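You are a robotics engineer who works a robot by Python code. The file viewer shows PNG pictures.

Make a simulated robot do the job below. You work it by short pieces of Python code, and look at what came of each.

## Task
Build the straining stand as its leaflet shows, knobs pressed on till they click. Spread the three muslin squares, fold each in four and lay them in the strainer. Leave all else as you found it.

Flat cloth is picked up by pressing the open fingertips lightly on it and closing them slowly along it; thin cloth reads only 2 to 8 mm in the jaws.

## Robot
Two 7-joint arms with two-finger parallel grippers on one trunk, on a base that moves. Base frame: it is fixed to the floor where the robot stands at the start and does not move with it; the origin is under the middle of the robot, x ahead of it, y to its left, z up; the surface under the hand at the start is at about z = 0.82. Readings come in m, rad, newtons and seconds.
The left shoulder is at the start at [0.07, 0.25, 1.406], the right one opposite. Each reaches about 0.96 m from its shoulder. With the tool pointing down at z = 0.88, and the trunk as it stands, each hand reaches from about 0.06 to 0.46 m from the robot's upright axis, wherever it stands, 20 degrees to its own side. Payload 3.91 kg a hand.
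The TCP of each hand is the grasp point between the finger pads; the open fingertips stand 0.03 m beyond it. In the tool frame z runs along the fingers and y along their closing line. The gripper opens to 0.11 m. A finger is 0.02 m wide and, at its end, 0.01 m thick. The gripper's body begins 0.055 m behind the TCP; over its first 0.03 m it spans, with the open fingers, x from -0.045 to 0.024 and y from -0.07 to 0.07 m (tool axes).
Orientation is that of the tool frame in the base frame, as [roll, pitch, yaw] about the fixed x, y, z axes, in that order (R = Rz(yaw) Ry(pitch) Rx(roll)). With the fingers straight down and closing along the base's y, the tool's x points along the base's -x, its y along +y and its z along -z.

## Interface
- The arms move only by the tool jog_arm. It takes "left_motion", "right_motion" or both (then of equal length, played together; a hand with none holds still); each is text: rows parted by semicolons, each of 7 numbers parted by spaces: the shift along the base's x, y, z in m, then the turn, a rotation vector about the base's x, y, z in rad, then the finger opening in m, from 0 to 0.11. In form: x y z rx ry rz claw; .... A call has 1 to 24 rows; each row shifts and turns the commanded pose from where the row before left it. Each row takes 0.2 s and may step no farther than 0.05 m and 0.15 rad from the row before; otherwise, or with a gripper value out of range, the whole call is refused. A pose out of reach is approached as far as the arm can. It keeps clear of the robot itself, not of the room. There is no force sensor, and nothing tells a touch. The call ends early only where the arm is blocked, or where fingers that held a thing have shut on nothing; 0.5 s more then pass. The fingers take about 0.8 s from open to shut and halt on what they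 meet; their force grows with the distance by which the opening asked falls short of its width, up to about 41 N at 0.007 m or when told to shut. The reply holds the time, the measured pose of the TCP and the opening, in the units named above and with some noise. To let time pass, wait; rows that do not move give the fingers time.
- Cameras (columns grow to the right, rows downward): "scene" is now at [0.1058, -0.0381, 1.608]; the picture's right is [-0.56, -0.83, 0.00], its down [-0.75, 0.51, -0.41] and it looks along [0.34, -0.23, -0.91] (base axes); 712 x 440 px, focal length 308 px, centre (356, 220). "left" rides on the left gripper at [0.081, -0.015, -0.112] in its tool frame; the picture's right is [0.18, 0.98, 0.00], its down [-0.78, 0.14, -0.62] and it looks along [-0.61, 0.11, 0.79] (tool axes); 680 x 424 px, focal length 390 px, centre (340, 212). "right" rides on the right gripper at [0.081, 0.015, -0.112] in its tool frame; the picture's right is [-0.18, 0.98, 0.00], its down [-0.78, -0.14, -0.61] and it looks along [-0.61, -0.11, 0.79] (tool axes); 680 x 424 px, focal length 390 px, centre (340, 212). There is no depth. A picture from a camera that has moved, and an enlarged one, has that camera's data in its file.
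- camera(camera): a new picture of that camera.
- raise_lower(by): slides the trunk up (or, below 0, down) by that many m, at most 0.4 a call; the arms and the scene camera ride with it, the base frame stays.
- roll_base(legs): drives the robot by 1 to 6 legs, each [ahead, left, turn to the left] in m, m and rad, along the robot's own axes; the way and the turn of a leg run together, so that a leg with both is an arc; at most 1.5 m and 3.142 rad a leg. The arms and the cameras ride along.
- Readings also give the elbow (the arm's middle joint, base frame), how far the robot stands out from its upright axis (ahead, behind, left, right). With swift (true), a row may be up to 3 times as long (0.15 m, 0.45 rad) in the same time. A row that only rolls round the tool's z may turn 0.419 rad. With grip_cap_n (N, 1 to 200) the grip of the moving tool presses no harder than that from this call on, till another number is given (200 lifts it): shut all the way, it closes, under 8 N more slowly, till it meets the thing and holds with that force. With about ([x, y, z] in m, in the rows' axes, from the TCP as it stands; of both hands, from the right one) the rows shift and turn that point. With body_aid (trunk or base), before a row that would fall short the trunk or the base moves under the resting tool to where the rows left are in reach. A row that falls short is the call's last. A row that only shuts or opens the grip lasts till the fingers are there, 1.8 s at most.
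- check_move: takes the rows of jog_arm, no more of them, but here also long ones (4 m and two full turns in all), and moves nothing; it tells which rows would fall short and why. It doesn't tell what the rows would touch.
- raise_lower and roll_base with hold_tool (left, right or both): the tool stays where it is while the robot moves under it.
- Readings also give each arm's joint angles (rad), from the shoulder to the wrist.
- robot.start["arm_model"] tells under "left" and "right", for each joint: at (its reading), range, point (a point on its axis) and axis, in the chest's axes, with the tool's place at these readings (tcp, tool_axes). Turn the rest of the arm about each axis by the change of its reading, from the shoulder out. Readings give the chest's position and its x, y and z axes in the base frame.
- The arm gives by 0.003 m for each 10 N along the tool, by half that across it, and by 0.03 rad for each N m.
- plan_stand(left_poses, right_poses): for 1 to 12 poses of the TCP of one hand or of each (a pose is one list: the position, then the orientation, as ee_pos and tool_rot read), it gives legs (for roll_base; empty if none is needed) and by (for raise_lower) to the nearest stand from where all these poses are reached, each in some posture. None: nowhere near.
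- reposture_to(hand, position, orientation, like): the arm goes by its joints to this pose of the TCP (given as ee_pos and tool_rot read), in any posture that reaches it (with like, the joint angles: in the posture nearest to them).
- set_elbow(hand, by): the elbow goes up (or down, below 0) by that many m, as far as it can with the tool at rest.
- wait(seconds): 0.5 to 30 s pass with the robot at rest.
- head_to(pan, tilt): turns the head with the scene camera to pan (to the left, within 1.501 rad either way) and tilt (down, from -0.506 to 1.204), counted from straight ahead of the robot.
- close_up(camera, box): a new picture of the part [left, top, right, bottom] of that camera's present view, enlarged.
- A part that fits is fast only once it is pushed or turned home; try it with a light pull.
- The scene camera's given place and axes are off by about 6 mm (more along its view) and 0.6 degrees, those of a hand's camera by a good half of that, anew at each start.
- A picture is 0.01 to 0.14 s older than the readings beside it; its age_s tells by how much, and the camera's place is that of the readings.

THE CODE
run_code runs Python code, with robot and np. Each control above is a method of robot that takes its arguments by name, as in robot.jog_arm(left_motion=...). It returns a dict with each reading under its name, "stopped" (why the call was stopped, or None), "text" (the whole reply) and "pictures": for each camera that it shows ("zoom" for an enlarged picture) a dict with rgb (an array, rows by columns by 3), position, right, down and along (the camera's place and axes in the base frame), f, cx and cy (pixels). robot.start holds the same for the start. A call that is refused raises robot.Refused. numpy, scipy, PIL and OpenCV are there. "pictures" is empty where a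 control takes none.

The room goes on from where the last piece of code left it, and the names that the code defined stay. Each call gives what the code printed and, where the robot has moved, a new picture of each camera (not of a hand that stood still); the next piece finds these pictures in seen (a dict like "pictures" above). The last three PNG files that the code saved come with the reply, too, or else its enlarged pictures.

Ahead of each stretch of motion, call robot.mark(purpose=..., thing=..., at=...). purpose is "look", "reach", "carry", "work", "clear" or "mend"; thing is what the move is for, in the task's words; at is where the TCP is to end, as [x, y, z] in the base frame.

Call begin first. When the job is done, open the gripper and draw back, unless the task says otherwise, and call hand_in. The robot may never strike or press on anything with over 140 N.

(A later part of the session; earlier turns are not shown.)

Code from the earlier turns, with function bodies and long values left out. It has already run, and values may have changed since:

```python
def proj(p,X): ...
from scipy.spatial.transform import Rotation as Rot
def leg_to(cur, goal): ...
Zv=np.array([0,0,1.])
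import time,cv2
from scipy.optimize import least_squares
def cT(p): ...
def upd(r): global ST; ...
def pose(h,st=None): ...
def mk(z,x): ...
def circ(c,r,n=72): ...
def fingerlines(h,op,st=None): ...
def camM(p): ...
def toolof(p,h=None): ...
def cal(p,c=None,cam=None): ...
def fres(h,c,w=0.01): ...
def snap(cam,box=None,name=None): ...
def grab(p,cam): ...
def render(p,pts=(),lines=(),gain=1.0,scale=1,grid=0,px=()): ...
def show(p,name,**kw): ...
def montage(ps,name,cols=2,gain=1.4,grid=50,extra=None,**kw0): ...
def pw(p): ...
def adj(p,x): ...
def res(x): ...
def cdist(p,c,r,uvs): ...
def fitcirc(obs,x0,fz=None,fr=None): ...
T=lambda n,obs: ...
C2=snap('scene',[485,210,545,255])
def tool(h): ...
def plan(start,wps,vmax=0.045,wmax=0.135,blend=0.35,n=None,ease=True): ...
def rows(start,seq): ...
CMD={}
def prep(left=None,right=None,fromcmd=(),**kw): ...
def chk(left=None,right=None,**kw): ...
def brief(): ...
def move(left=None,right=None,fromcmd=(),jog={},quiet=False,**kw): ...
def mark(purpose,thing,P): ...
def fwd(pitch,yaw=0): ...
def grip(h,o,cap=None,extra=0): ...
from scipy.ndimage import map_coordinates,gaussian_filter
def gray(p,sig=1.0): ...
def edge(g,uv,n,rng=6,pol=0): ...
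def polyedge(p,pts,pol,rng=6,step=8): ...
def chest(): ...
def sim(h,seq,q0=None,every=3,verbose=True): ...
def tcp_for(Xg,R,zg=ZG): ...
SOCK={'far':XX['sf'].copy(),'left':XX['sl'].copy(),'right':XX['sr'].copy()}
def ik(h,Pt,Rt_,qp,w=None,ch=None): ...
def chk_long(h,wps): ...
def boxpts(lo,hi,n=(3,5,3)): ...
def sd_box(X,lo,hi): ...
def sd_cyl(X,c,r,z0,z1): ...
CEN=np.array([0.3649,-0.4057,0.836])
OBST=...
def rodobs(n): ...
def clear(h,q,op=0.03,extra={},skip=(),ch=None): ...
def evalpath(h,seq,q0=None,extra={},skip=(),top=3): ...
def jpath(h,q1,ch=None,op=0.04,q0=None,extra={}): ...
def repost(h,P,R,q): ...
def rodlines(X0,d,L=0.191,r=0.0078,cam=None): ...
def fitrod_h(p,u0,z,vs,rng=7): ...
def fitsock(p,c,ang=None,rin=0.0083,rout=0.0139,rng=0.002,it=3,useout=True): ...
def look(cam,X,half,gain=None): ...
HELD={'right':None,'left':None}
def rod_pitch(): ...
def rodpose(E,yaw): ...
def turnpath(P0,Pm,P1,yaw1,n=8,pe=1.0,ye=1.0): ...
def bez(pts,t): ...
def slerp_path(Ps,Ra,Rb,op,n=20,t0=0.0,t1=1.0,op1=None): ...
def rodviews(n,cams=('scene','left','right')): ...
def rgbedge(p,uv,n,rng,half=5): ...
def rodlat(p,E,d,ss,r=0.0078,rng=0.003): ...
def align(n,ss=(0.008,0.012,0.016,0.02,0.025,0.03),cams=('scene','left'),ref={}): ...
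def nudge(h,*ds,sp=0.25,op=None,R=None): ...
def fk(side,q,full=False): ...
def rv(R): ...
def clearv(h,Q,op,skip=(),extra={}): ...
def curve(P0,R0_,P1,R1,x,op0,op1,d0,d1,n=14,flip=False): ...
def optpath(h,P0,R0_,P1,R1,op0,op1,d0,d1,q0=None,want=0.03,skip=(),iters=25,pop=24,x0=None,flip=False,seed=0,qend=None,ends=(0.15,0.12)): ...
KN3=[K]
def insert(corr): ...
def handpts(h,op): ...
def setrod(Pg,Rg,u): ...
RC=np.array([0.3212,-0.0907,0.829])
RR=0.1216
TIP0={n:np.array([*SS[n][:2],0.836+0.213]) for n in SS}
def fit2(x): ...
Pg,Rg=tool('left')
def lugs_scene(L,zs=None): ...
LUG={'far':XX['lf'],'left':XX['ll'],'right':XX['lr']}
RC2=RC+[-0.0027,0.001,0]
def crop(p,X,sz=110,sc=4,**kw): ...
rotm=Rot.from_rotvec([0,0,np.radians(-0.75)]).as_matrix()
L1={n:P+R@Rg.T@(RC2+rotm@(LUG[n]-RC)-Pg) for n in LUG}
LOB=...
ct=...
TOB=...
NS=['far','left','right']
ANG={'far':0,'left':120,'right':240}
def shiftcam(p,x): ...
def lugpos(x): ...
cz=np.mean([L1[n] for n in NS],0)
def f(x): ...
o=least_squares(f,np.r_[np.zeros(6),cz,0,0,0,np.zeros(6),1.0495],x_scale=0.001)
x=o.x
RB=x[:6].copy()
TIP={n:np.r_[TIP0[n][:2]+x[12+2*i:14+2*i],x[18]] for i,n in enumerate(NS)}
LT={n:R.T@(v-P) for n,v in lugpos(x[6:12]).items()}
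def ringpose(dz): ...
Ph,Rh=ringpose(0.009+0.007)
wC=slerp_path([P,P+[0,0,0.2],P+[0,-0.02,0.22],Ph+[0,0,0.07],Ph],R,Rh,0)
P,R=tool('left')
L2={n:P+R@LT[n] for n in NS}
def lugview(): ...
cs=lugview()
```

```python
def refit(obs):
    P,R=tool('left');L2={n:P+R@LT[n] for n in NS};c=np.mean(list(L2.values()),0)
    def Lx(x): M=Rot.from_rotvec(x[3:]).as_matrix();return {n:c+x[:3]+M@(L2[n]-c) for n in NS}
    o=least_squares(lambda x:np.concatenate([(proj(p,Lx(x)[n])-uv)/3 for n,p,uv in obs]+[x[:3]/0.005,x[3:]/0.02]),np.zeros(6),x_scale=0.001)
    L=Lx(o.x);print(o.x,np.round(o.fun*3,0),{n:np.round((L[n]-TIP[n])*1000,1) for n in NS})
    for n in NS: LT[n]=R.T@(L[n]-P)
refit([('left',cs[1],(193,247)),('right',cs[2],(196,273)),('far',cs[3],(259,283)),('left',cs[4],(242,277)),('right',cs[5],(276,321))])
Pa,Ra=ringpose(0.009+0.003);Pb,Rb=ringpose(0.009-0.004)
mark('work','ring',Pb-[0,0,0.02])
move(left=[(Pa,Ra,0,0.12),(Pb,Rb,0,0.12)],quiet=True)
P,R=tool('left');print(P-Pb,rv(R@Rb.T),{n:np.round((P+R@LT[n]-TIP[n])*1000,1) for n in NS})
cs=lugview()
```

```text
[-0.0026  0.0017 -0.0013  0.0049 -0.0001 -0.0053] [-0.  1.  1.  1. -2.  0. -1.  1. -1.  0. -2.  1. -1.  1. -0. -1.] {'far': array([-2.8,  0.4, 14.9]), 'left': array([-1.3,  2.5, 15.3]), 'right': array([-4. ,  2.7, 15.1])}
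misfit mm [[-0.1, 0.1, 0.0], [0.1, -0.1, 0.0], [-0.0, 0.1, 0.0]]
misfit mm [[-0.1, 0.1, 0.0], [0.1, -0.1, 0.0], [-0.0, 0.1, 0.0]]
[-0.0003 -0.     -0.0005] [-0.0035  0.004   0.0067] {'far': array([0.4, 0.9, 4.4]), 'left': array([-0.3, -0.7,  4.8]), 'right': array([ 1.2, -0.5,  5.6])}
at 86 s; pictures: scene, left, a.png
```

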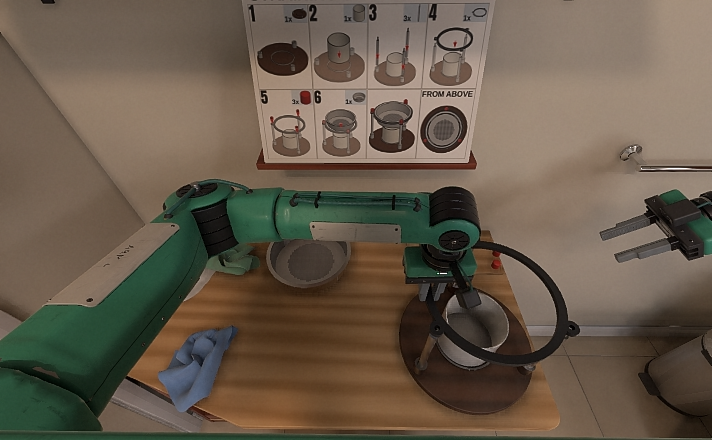

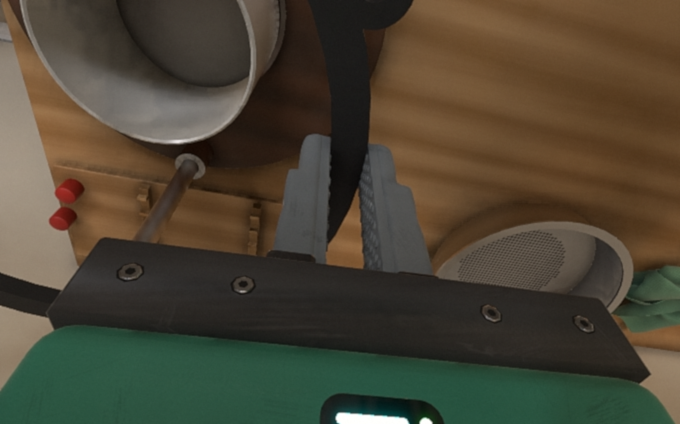

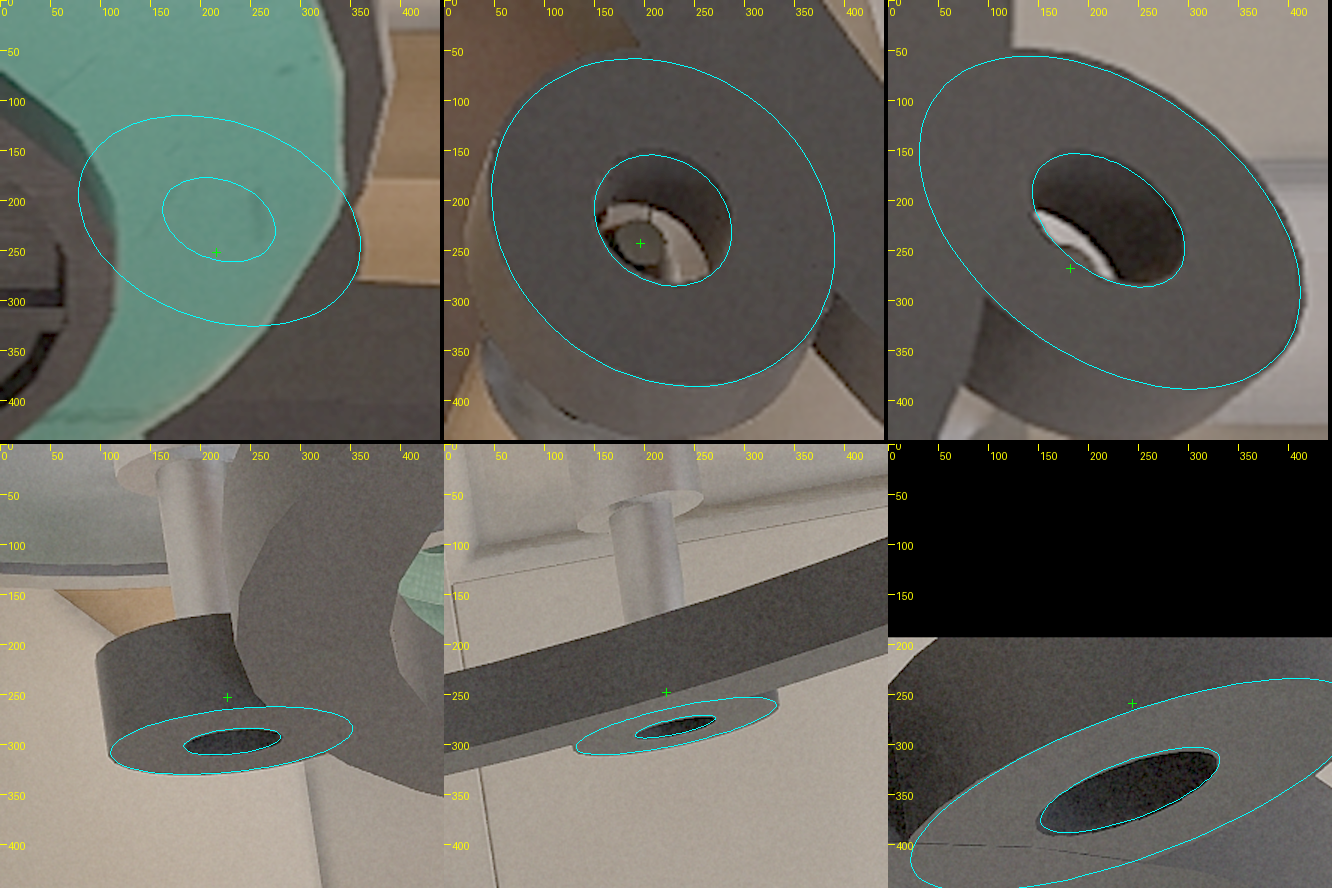

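```python
nudge('left',[-0.0004,0,-0.019],sp=0.15)
P,R=tool('left');print({n:np.round((P+R@LT[n]-TIP[n])*1000,1) for n in NS})
cs=lugview()
```

```text
left cmd [ 0.3615 -0.2833  1.0575] meas-cmd mm [-0.4  0.4 -0.1] rot [-0.004  0.003  0.007] open 0.0139 t 86.7
{'far': array([ -0.2,   1.3, -14.1]), 'left': array([ -0.7,  -0.3, -13.9]), 'right': array([  0.7,  -0. , -13. ])}
Traceback (most recent call last):
  File "code72", line 3, in <module>
    cs=lugview()
  File "code70", line 30, in lugview
    cs=[crop(look('scene',L2[n],0.015),L2[n]) for n in NS]+[crop(shiftcam(look('right',L2[n],0.015),RB),L2[n]-[0,0,0.008],sz=296,sc=1.5) for n in NS]
                                                            ~~~~^^^^^^^^^^^^^^^^^^^^^^^^^^^^^^^^^^^^^^^^^^^^^^^^^^^^^^^^^^^^^^^^^^^^^^^^
  File "code68", line 3, in crop
    pad=np.pad(p['rgb'],((sz,sz),(sz,sz),(0,0)));q['rgb']=cv2.resize(pad[y0+sz:y0+2*sz,x0+sz:x0+2*sz],None,fx=sc,fy=sc,interpolation=cv2.INTER_CUBIC);q.pop('_s',None)
                                                          ~~~~~~~~~~^^^^^^^^^^^^^^^^^^^^^^^^^^^^^^^^^^^^^^^^^^^^^^^^^^^^^^^^^^^^^^^^^^^^^^^^^^^^^^^^^
cv2.error: OpenCV(4.12.0) /io/opencv/modules/imgproc/src/resize.cpp:4208: error: (-215:Assertion failed) !ssize.empty() in function 'resize'
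at 87 s; pictures: scene, left, 422_zoom.png, 424_zoom.png, 426_zoom.png
```

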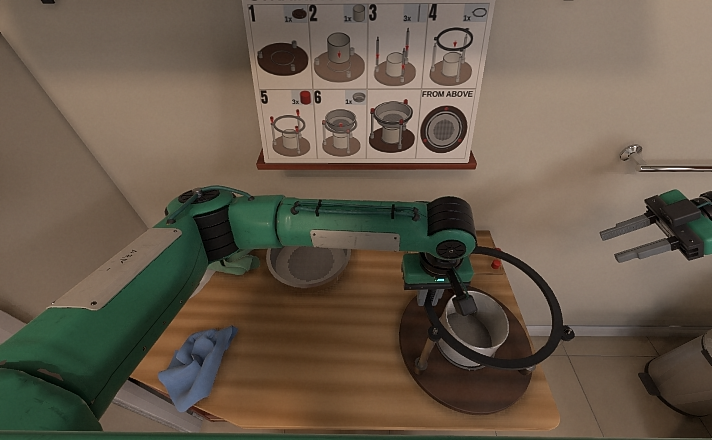

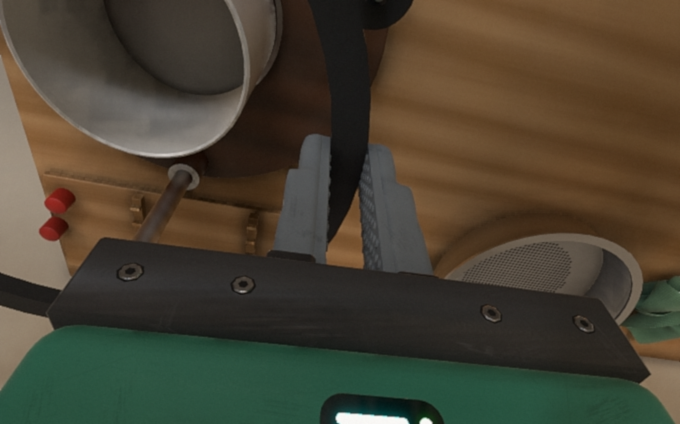

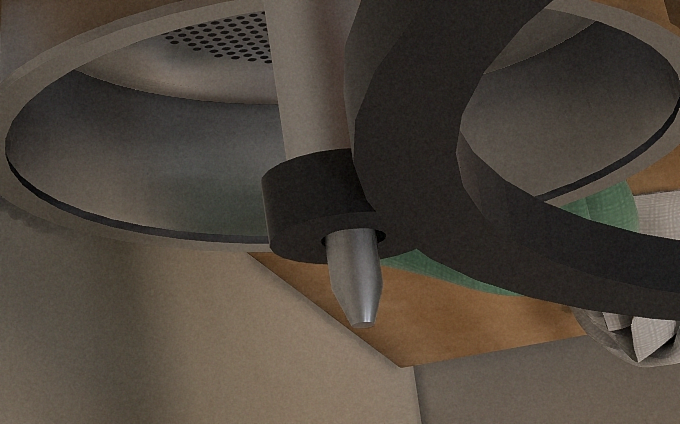

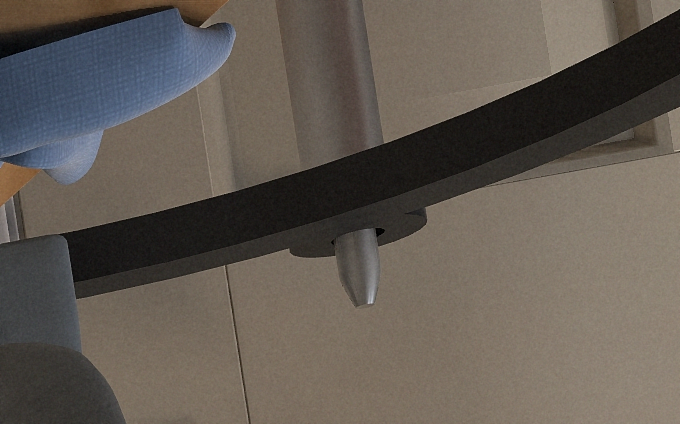

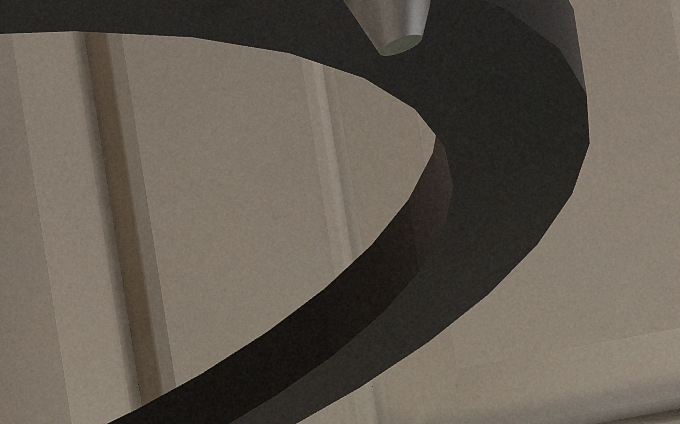

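```python
def crop(p,X,sz=110,sc=4,**kw):
    uv=proj(p,X);x0,y0=int(round(uv[0]-sz/2)),int(round(uv[1]-sz/2));q=dict(p);q.pop('_s',None)
    M=np.array([[sc,0,-x0*sc+(sc-1)/2],[0,sc,-y0*sc+(sc-1)/2]],float);q['rgb']=cv2.warpAffine(p['rgb'],M,(int(sz*sc),int(sz*sc)),flags=cv2.INTER_CUBIC)
    q['f']=p['f']*sc;q['cx']=(p['cx']-x0)*sc;q['cy']=(p['cy']-y0)*sc;return q
HELD['left']=None
Pl,Rl=np.array([0.45,-0.10,1.12]),fwd(52,-88)
mark('clear','ring',Pl)
nudge('left',[0,0,-0.001],op=0.032,sp=1)
OBST['ring']=lambda X:np.sqrt((np.linalg.norm(X[:,:2]-CEN[:2],axis=1)-RR)**2+(X[:,2]-1.03)**2)-0.009
for k,n in (('r1','far'),('r2','left'),('r3','right')): OBST[k]=lambda X,n=n:np.minimum(sd_cyl(X,SOCK[n],0.009,0.82,1.03),sd_cyl(X,SOCK[n],0.013,1.025,1.06))
P0,R0_=tool('left')
wL=slerp_path([P0,P0+[0,0,0.07],Pl+[-0.03,-0.08,0.02],Pl],R0_,Rl,0.032,t0=0.1,op1=0.04)
evalpath('left',plan((P0,R0_,0.032),wL),top=5);chk(left=wL)
kn=KN3[-1]
print('k3 top',fitcirc([(kn,[(340,80),(464,195),(213,200),(260,105),(430,120)]),],[0.713,-0.322,0.844,0.012],fz=0.843))
print('k3 bot',fitcirc([(kn,[(192,295),(215,362),(305,408),(380,390),(415,345)]),],[0.713,-0.322,0.82,0.012],fz=0.8195))
print('k1',fitcirc([(C2,[(238,335),(285,373),(255,363),(320,362)])],[0.577,-0.543,0.828,0.012],fz=0.828,fr=0.012),[fitcirc([(C2,[(295,269),(343,308),(325,279),(262,282)])],[0.577,-0.543,z,0.012],fz=z,fr=0.012)[0] for z in (0.85,0.854)])
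print('k2',fitcirc([(C2,[(245,213),(290,250),(262,240),(325,237)])],[0.62,-0.559,0.828,0.012],fz=0.828,fr=0.012),[fitcirc([(C2,[(298,150),(348,187),(330,160),(266,163)])],[0.62,-0.559,z,0.012],fz=z,fr=0.012)[0] for z in (0.85,0.854)])
```

```text
left cmd [ 0.3615 -0.2833  1.0565] meas-cmd mm [-0.1 -0.2  0.3] rot [0.    0.    0.006] open 0.0319 t 87.5
   rows 15 err 0.000 jmargin [1.65 0.43 1.05 0.43 1.12 0.36 1.3 ] qend [ 1.17  0.81 -1.39  1.96  1.75 -0.76 -0.62] elb [0.27 0.38 1.25] [(('fing', 'ring'), 0.012), (('fing', 'r2'), 0.045), (('body', 'r2'), 0.075), (('body', 'ledge'), 0.079), (('body', 'ring'), 0.089)]
15 rows: every row is in reach
k3 top (array([ 0.7136, -0.3245,  0.843 ,  0.0105]), array([-0.1,  0.6, -0.4,  0.7, -0.8, -0. ]))
k3 bot (array([ 0.715 , -0.3222,  0.8195,  0.0111]), array([ 0.3, -0.1, -1.2,  2.2, -1.2,  0. ]))
k1 (array([ 0.5831, -0.5476,  0.828 ,  0.012 ]), array([-2.8,  0.4,  2.1, -1.9, -0. , -0.1])) [array([ 0.5773, -0.5437,  0.85  ,  0.012 ]), array([ 0.574 , -0.5412,  0.854 ,  0.012 ])]
k2 (array([ 0.6271, -0.5633,  0.828 ,  0.012 ]), array([-3.1,  0.9,  1.5, -2.4, -0. , -0.1])) [array([ 0.621 , -0.5593,  0.85  ,  0.012 ]), array([ 0.6173, -0.5566,  0.854 ,  0.012 ])]
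at 88 s; pictures: scene, left
```

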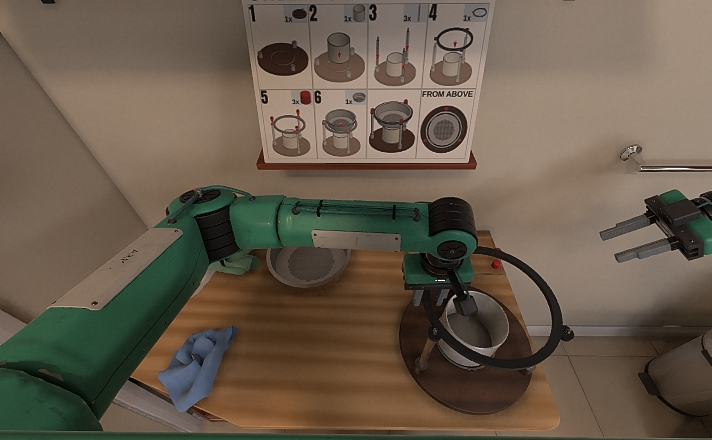

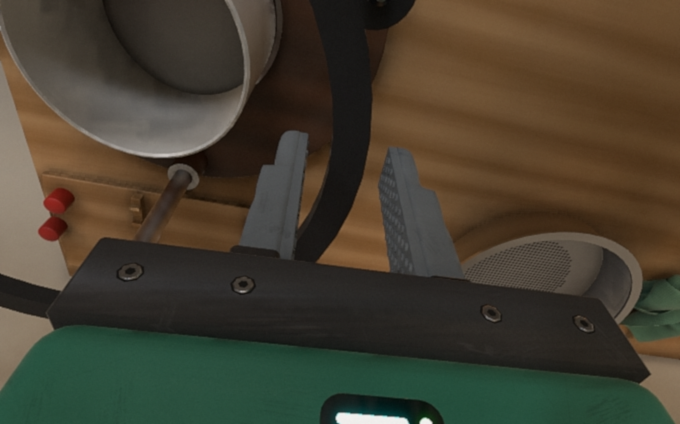

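```python
KH=0.0135;KZ=0.023
K1p=np.array([0.583,-0.547,0.828]);K2p=np.array([0.627,-0.563,0.828])
Rk=fwd(22,22);Gk=tcp_for(K1p+[0,0,KH],Rk,KZ);prek=Gk-Rk[:,2]*0.05
P0,R0_=tool('right')
wR,xR=optpath('right',P0,R0_,prek,Rk,0.04,0.038,[0,0,0],-Rk[:,2]*0.06,iters=15,want=0.04)
q=evalpath('right',plan((P0,R0_,0.04),wR)+[(Gk,Rk,0.038)],top=6)
print(chk(left=wL,right=wR)['text'])
mark('reach','first knob',Gk)
move(left=wL,right=wR)
K=snap('right');Kz=look('right',(K1p+K2p)/2+[0,0,0.01],0.035)
ln=[circ(k+[0,0,z],0.011) for k in (K1p,K2p) for z in (0,0.018)]
show(Kz,'a.png',lines=ln,gain=1.6,scale=2,grid=50)
```

```text
cost 0.90 [ 0.06  0.01 -0.07 -0.   -0.02  0.06 -0.04  0.08  0.04 -0.03]
   rows 12 err 0.000 jmargin [1.38 1.16 1.91 0.94 0.74 0.41 1.6 ] qend [ 0.49  0.76 -0.65  1.36  0.93 -1.06 -0.1 ] elb [ 0.16 -0.67  1.1 ] [(('fing', 'rack'), -0.016), (('fing', 'table'), 0.011), (('fore', 'ring'), 0.027), (('body', 'ring'), 0.04), (('fore', 'r3'), 0.044), (('wrist', 'ring'), 0.047)]
15 rows: every row is in reach
every row is in reach
15 rows, t 91.1
left [ 0.4496 -0.0989  1.1198] z [ 0.0247 -0.7896 -0.6131] x [-0.0233  0.6127 -0.79  ] open 0.041 q [1.176, 0.815, -1.401, 1.972, 1.747, -0.75, -0.611] elb [0.2675 0.3776 1.2481]
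right [ 0.5573 -0.5571  0.909 ] z [ 0.3456  0.1384 -0.9281] x [-0.8608 -0.3471 -0.3723] open 0.0379 q [0.445, 0.841, -0.586, 1.525, 0.942, -1.147, -0.045] elb [ 0.1341 -0.6917  1.1151]
at 91 s; pictures: scene, right, left, a.png
```

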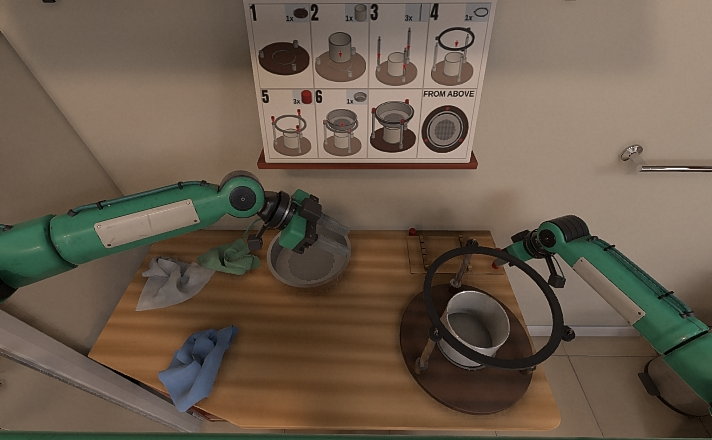

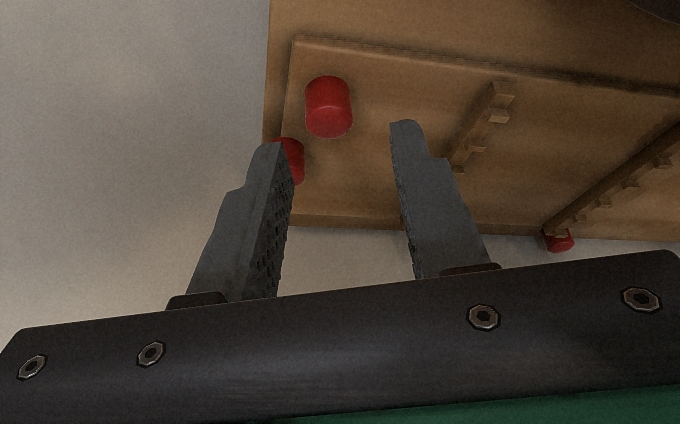

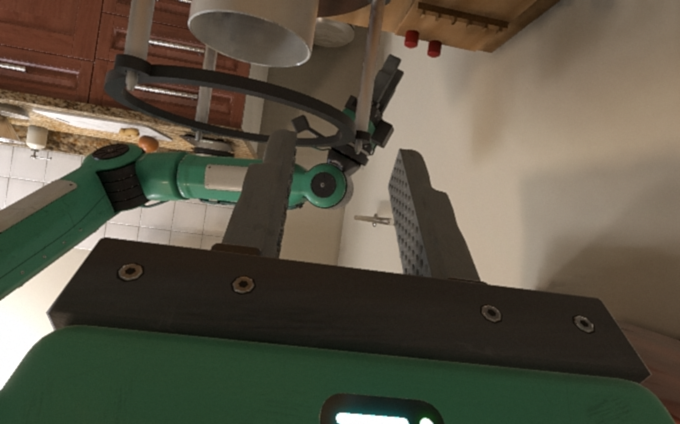

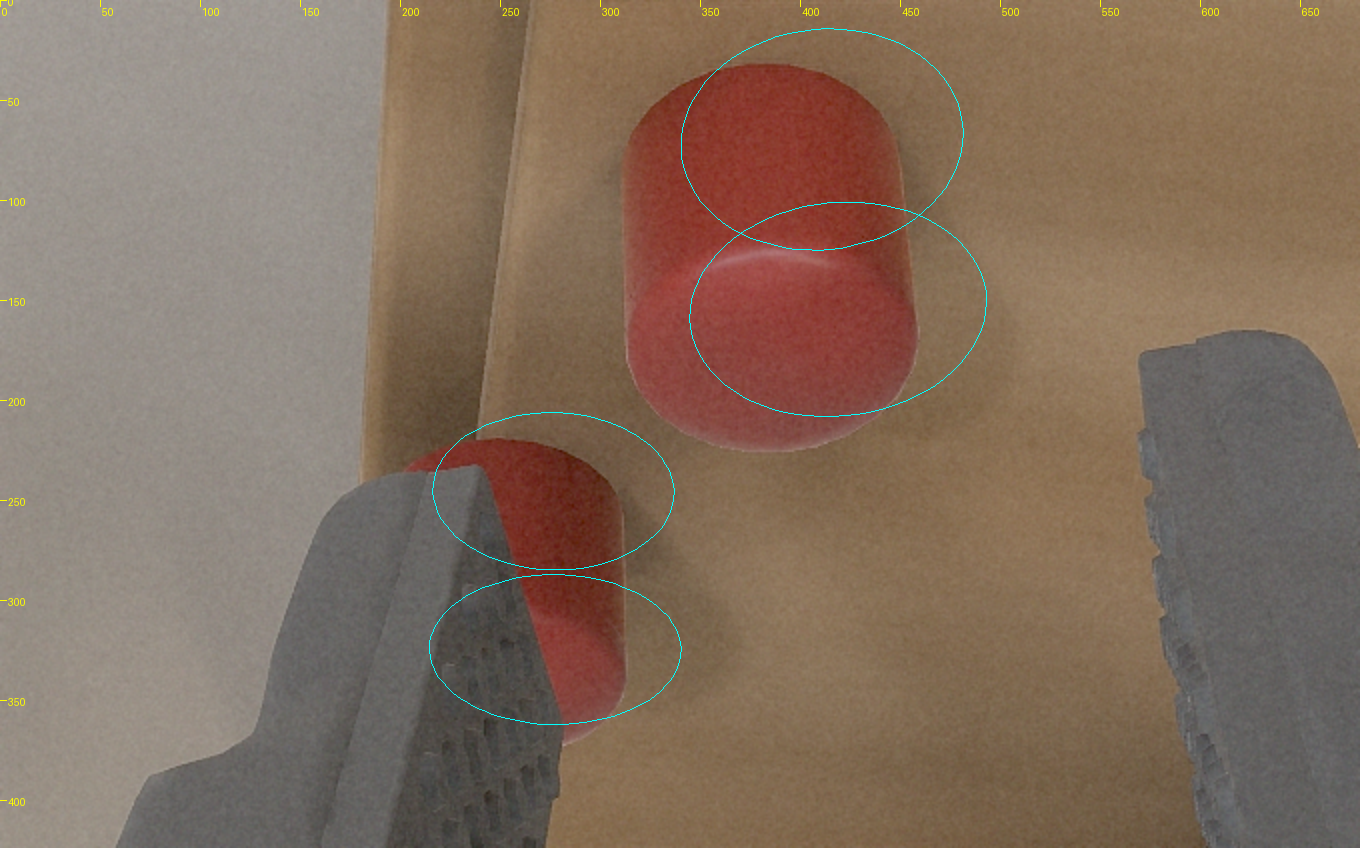

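```python
def redmask(p):
    im=gaussian_filter(p['rgb'].astype(float),(1.2,1.2,0))+2
    return (im[...,0]-im[...,1])/(im[...,0]+im[...,1])-1.0*(im[...,1]-im[...,2])/(im[...,0]+im[...,1])
def knobhull(p,B,r,h,ax=Zv):
    M=mk(ax,[1,0,0.01]);C=circ([0,0,0],r,48)
    pts=np.r_[C,C+[0,0,h-0.0015],C*0.86+[0,0,h]]@M.T+B
    return cv2.convexHull(proj(p,pts).astype(np.float32))
def knobcontour(p,B,thr=0.14):
    m=(redmask(p)>thr).astype(np.uint8);m=cv2.morphologyEx(m,cv2.MORPH_OPEN,np.ones((3,3),np.uint8))
    cs,_=cv2.findContours(m,cv2.RETR_EXTERNAL,cv2.CHAIN_APPROX_NONE);c0=proj(p,np.array(B)+[0,0,0.01])
    cs=[c for c in cs if len(c)>30];c=max(cs,key=lambda c:cv2.pointPolygonTest(c,(float(c0[0]),float(c0[1])),True))
    return c[::3,0,:].astype(float)+0.5
def fitknob(p,B,free='xy',r=0.011,h=0.02,thr=0.14,C=None):
    C=knobcontour(p,B,thr) if C is None else C;B=np.array(B,float)
    def un(x):
        d=dict(zip(free,x));return B+[d.get('x',0),d.get('y',0),d.get('z',0)],r+d.get('r',0),h+d.get('h',0)
    def f(x):
        hl=knobhull(p,*un(x));return np.array([cv2.pointPolygonTest(hl,(float(a),float(b)),True)-0.5 for a,b in C])
    def jac(x): return np.stack([(f(x+1e-4*e)-f(x-1e-4*e))/2e-4 for e in np.eye(len(x))],1)
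    o=least_squares(f,np.zeros(len(free)),jac,x_scale=0.001,loss='soft_l1');o=least_squares(f,o.x,jac,x_scale=0.001,loss='cauchy')
    return un(o.x),round(float(np.median(np.abs(o.fun))),2),C
for fr in ('xy','xyrh','xyzh'):
    a,e,C=fitknob(Kz,K1p+[0.005,-0.003,0],fr);print(fr,a,e)
print(fitknob(kn,[0.714,-0.323,0.8195],'xyrh',thr=0.1)[:2])
pl=look('left',K1p,0.03);print(fitknob(pl,K1p,'xyrh')[:2])
print(fitknob(C2,K1p,'xyrh')[:2],fitknob(C2,K2p,'xyrh')[:2])
montage([Kz,pl],'a.png',extra=[dict(px=C),{}])
```

```text
xy (array([ 0.5868, -0.5512,  0.828 ]), 0.011, 0.02) 0.55
xyrh (array([ 0.5866, -0.5513,  0.828 ]), np.float64(0.010926020652067905), np.float64(0.02041711609128298)) 0.32
xyzh (array([ 0.5875, -0.551 ,  0.827 ]), 0.011, np.float64(0.020554952831205845)) 0.32
((array([ 0.7143, -0.3229,  0.8195]), np.float64(0.010806955266830013), np.float64(0.021633017150576476)), 3.15)
((array([ 0.5851, -0.5458,  0.828 ]), np.float64(0.010817737226680004), np.float64(0.01985909538586887)), 0.29)
((array([ 0.5815, -0.5466,  0.828 ]), np.float64(0.010922358706270138), np.float64(0.02064096871535867)), 0.39) ((array([ 0.625 , -0.5621,  0.828 ]), np.float64(0.010839631171746895), np.float64(0.02047609806075335)), 0.3)
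at 91 s; pictures: a.png
```

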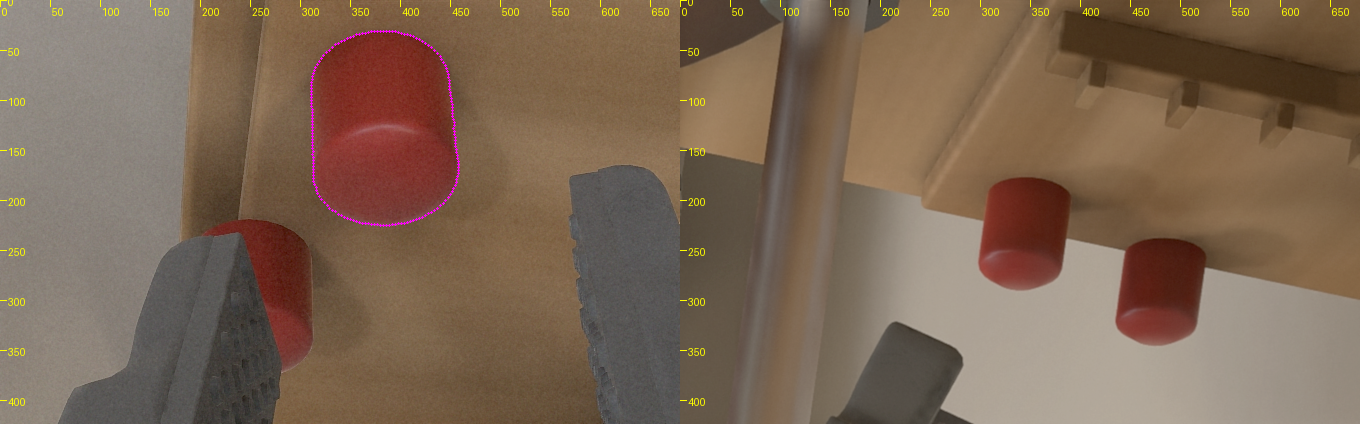

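```python
KR,KHH=0.0109,0.0205
K1r=np.array([0.587,-0.5511,0.8276]);Gk=tcp_for(K1r+[0,0,KH],Rk,KZ)
move(right=[(Gk-Rk[:,2]*0.015,Rk,0.034,0.6),(Gk,Rk,0.034,0.3)],quiet=True)
grip('right',0.0)
Pg,Rg=tool('right');print(Pg-Gk,rv(Rg@Rk.T))
KB={'right':(Rg.T@(K1r-Pg),Rg.T@Zv)};print(KB)
Kz=look('right',K1r+[0,0,0.01],0.025)
ct=[crop(look('scene',TIP[n],0.015),TIP[n]) for n in NS]+[crop(look('left',TIP[n],0.015),TIP[n],sz=148,sc=3) for n in NS]
montage(ct,'a.png',cols=3,gain=1.8,extra=[dict(pts=[TIP[n]]) for n in NS*2])
show(Kz,'b.png',gain=1.6,lines=[circ(K1r+[0,0,z],KR) for z in (0,0.019)])
```

```text
right opening 0.0202 t 92.8
[-0.0007 -0.0001  0.0002] [-0.001  -0.0043 -0.0008]
{'right': (array([ 0.0047, -0.    ,  0.036 ]), array([-0.378 , -0.0025, -0.9258]))}
at 93 s; pictures: scene, right, a.png, b.png
```

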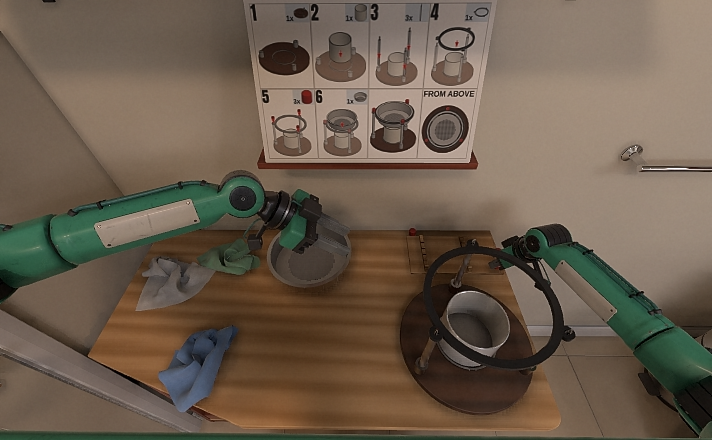

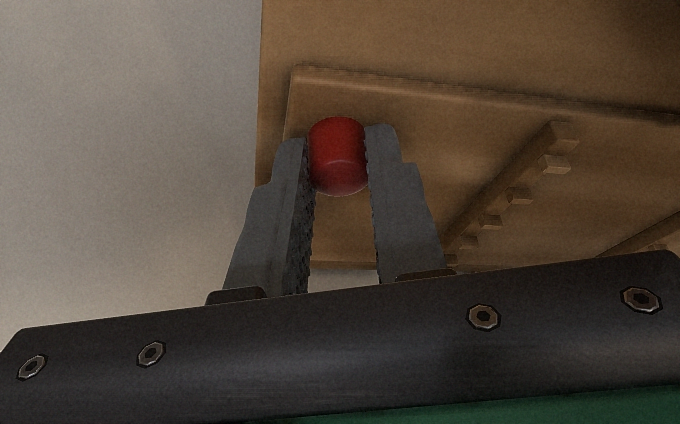

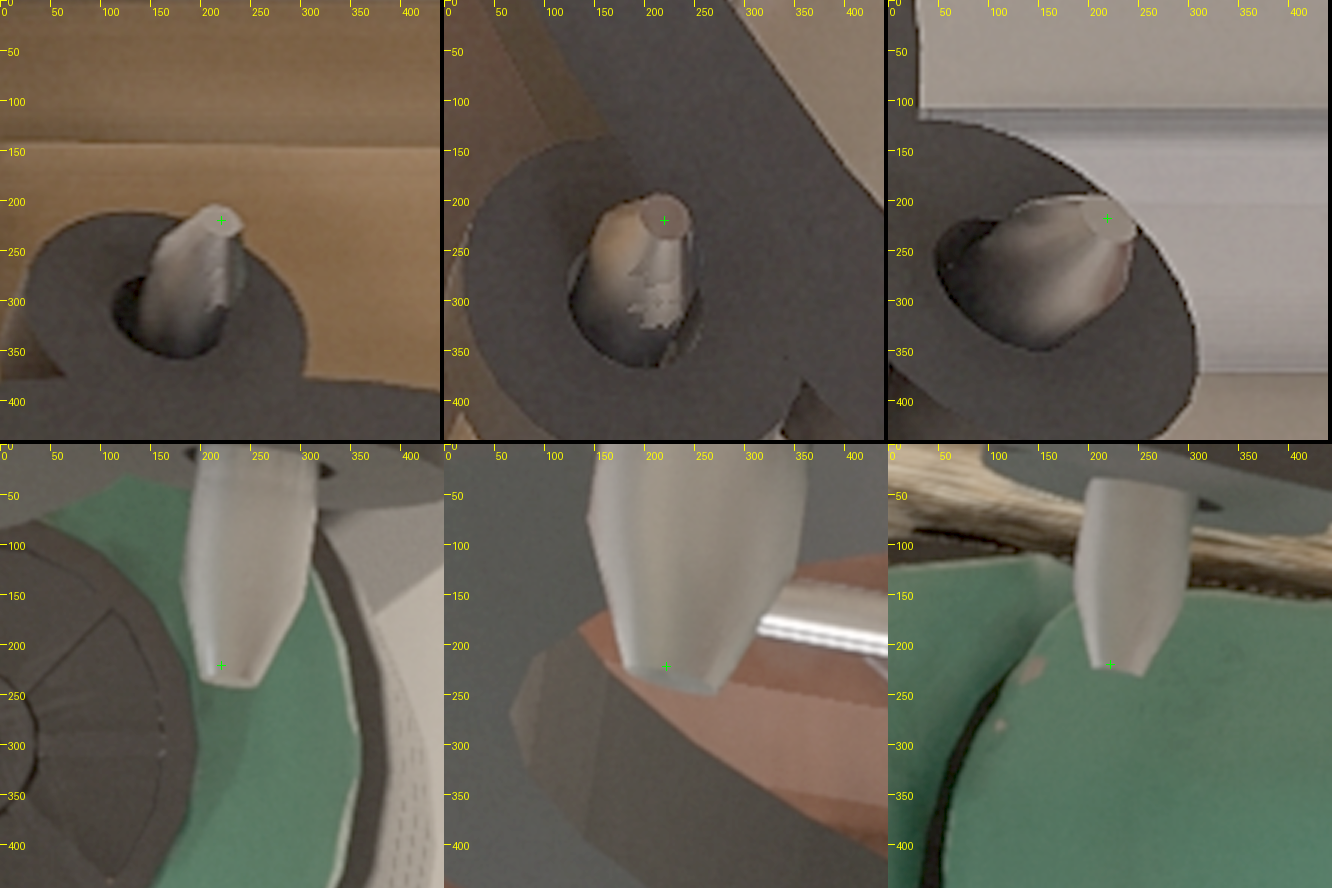

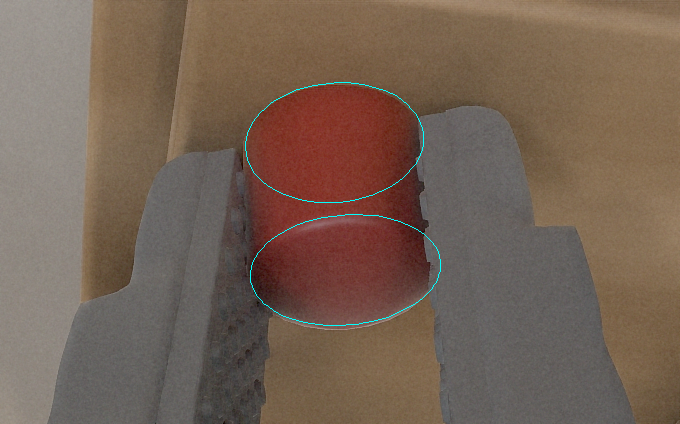

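```python
def knobpose(h,B,yaw):
    b,ax=KB[h];p_=np.degrees(np.arctan2(-ax[0],-ax[2]));R=fwd(p_,yaw);return np.array(B)-R@b,R
HELD['right']=KB['right'][0]+circ([0,0,0],0.011,6)@mk(KB['right'][1],[1,0,0]).T
P1,R1=knobpose('right',TIP['far']+[0,0,0.008],58)
L0_=Pg+[0,0,0.02]
wB,xB=optpath('right',L0_,Rg,P1,R1,0.02,0.02,[0,0,0.1],[0,0,0.06],iters=15,want=0.035,x0=[0,-0.03,0.05,0,-0.03,0.08,0,0,0,0])
wB=[(L0_,Rg,0,0.5)]+[(a,b,0) for a,b,c in wB]
qB=evalpath('right',plan((Pg,Rg,0),wB)[1:],top=6)
chk(right=wB)
mark('carry','first knob',P1-[0,0,0.022])
move(right=wB)
def knobviews(h,n,other):
    P,R=tool(h);B=P+R@KB[h][0];print('knob-tip (told) mm',np.round((B-TIP[n])*1000,1),'axis',R@KB[h][1])
    X=(B+TIP[n])/2
    cs=[crop(look('scene',X,0.015),X+[0,0,0.005],sz=148,sc=3),crop(look(h,X,0.02),X,sz=370,sc=1.2),crop(look(other,X,0.015),X,sz=296,sc=1.5)]
    montage(cs*2,'a.png',cols=3,gain=1.8,extra=[{}]*3+[dict(pts=[TIP[n]],lines=[circ(B,KR),circ(B+[0,0,0.019],KR)])]*3);return cs,B
cs,B=knobviews('right','far','left')
```

```text
cost 1.69 [ 0.03 -0.06 -0.07  0.08 -0.05  0.49 -0.04 -0.06 -0.14  0.24]
   rows 13 err 0.000 jmargin [1.65 1.2  1.96 0.56 1.64 0.3  2.73] qend [ 0.66  0.85 -0.61  1.93  1.21 -1.54 -0.28] elb [ 0.18 -0.69  1.15] [(('held', 'r1'), -0.003), (('fing', 'r1'), 0.0), (('held', 'rack'), 0.018), (('held', 'ring'), 0.018), (('fing', 'rack'), 0.021), (('fing', 'ring'), 0.021)]
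14 rows: every row is in reach
14 rows, t 96.8
left [ 0.4497 -0.0988  1.1199] z [ 0.025  -0.7893 -0.6135] x [-0.0236  0.6131 -0.7897] open 0.041 q [1.176, 0.815, -1.401, 1.972, 1.745, -0.752, -0.609] elb [0.2679 0.3768 1.2479]
right [ 0.4973 -0.4142  1.0922] z [ 0.2001  0.3256 -0.9241] x [-0.4884 -0.7845 -0.3822] open 0.0202 q [0.67, 0.864, -0.62, 1.944, 1.222, -1.531, -0.269] elb [ 0.1807 -0.6967  1.1548]
knob-tip (told) mm [ 1.  -0.5  8.3] axis [ 0.0015 -0.0063  1.    ]
at 97 s; pictures: scene, right, a.png
```

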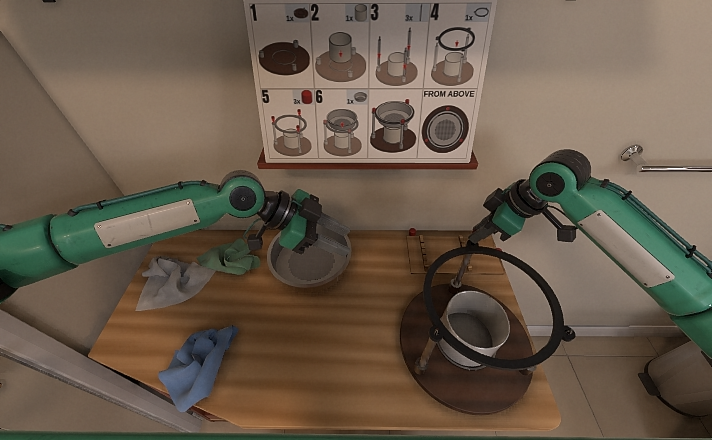

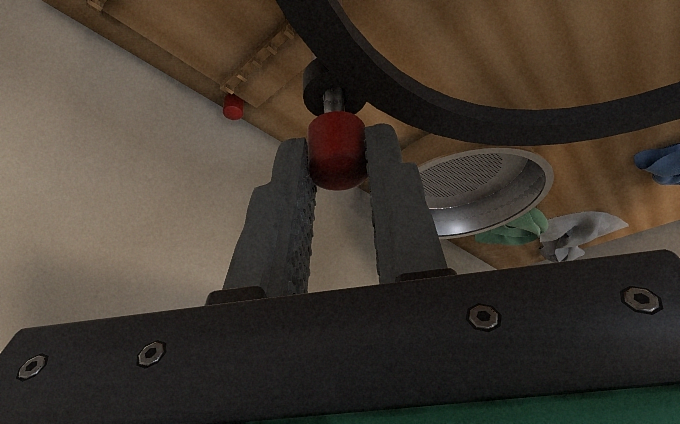

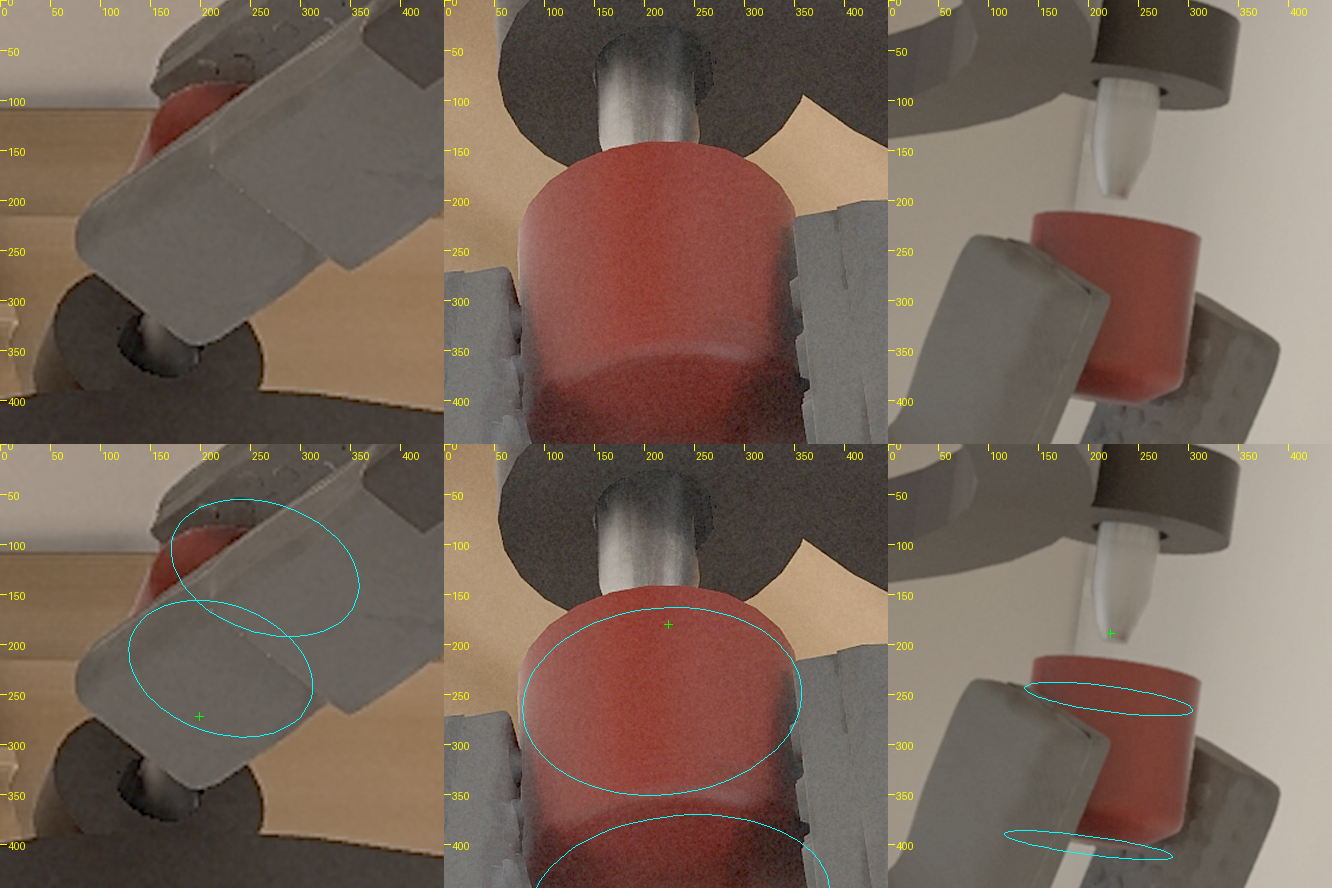

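```python
mark('work','first knob',CMD['right'][0]-[0,0,0.02])
nudge('right',[-0.0006,-0.0014,-0.002],[0,0,-0.010],sp=0.15)
cs,B=knobviews('right','far','left')
```

```text
right cmd [ 0.4957 -0.415   1.08  ] meas-cmd mm [ 1.1 -0.5  0.8] rot [ 0.005 -0.001  0.003] open 0.0202 t 97.8
knob-tip (told) mm [ 0.5 -1.7 -3.2] axis [ 0.0014 -0.0065  1.    ]
at 98 s; pictures: scene, right, a.png
```

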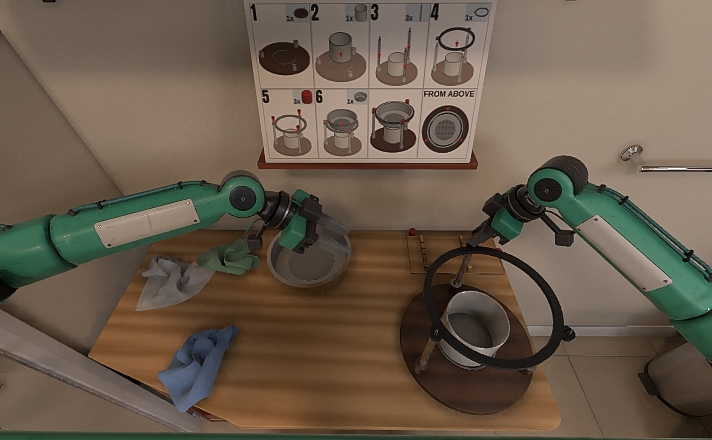

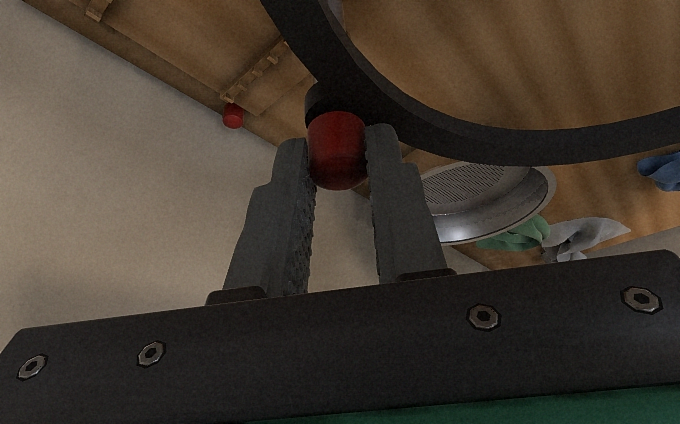

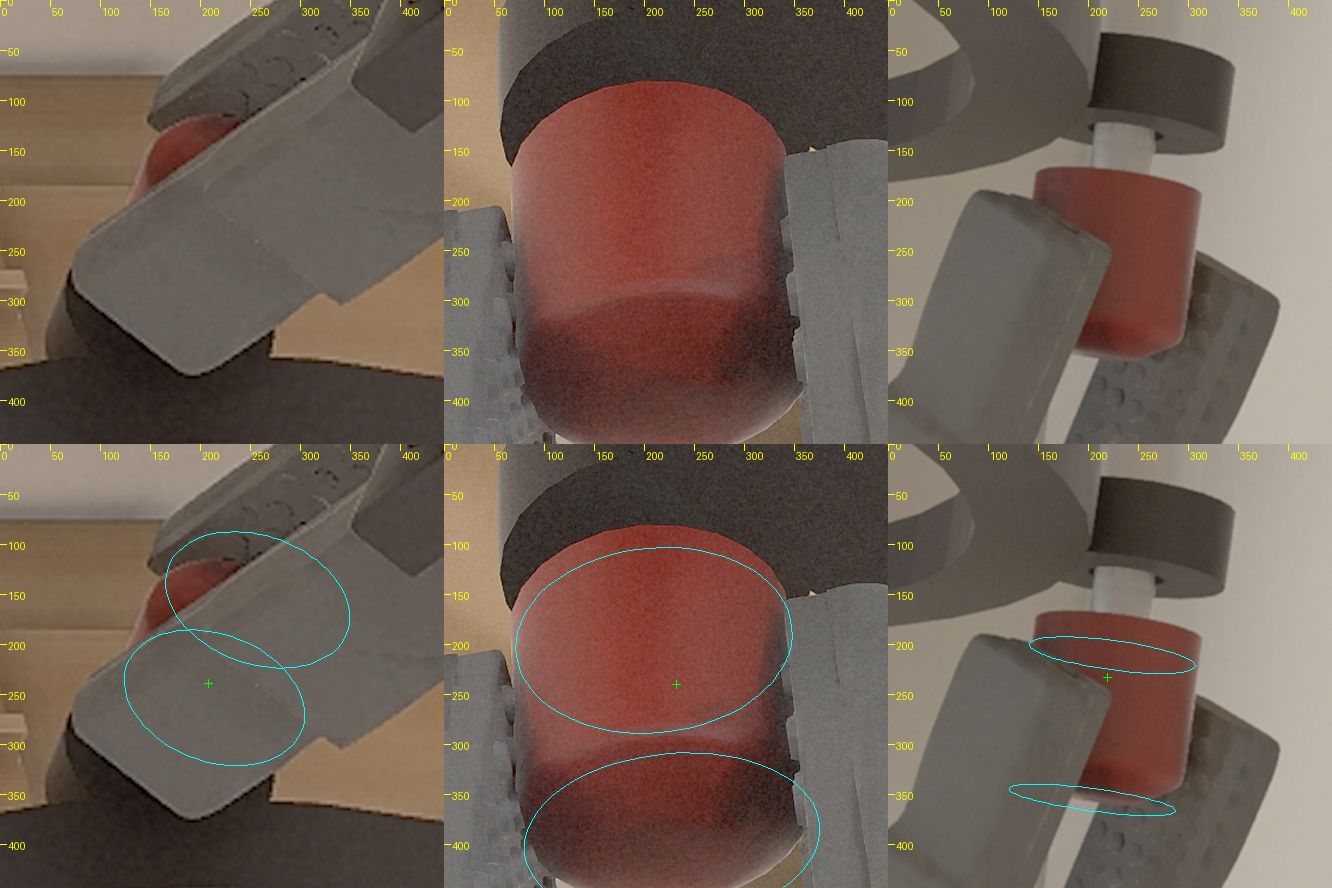

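```python
nudge('right',[0,0,-0.0125],sp=0.1)
cs,B=knobviews('right','far','left')
```

```text
right cmd [ 0.4957 -0.415   1.0675] meas-cmd mm [ 1.3 -0.9  7.3] rot [ 0.007 -0.006  0.002] open 0.0202 t 99.2
knob-tip (told) mm [ 0.9 -2.  -9.1] axis [-0.0034 -0.0082  1.    ]
at 99 s; pictures: scene, right, a.png
```

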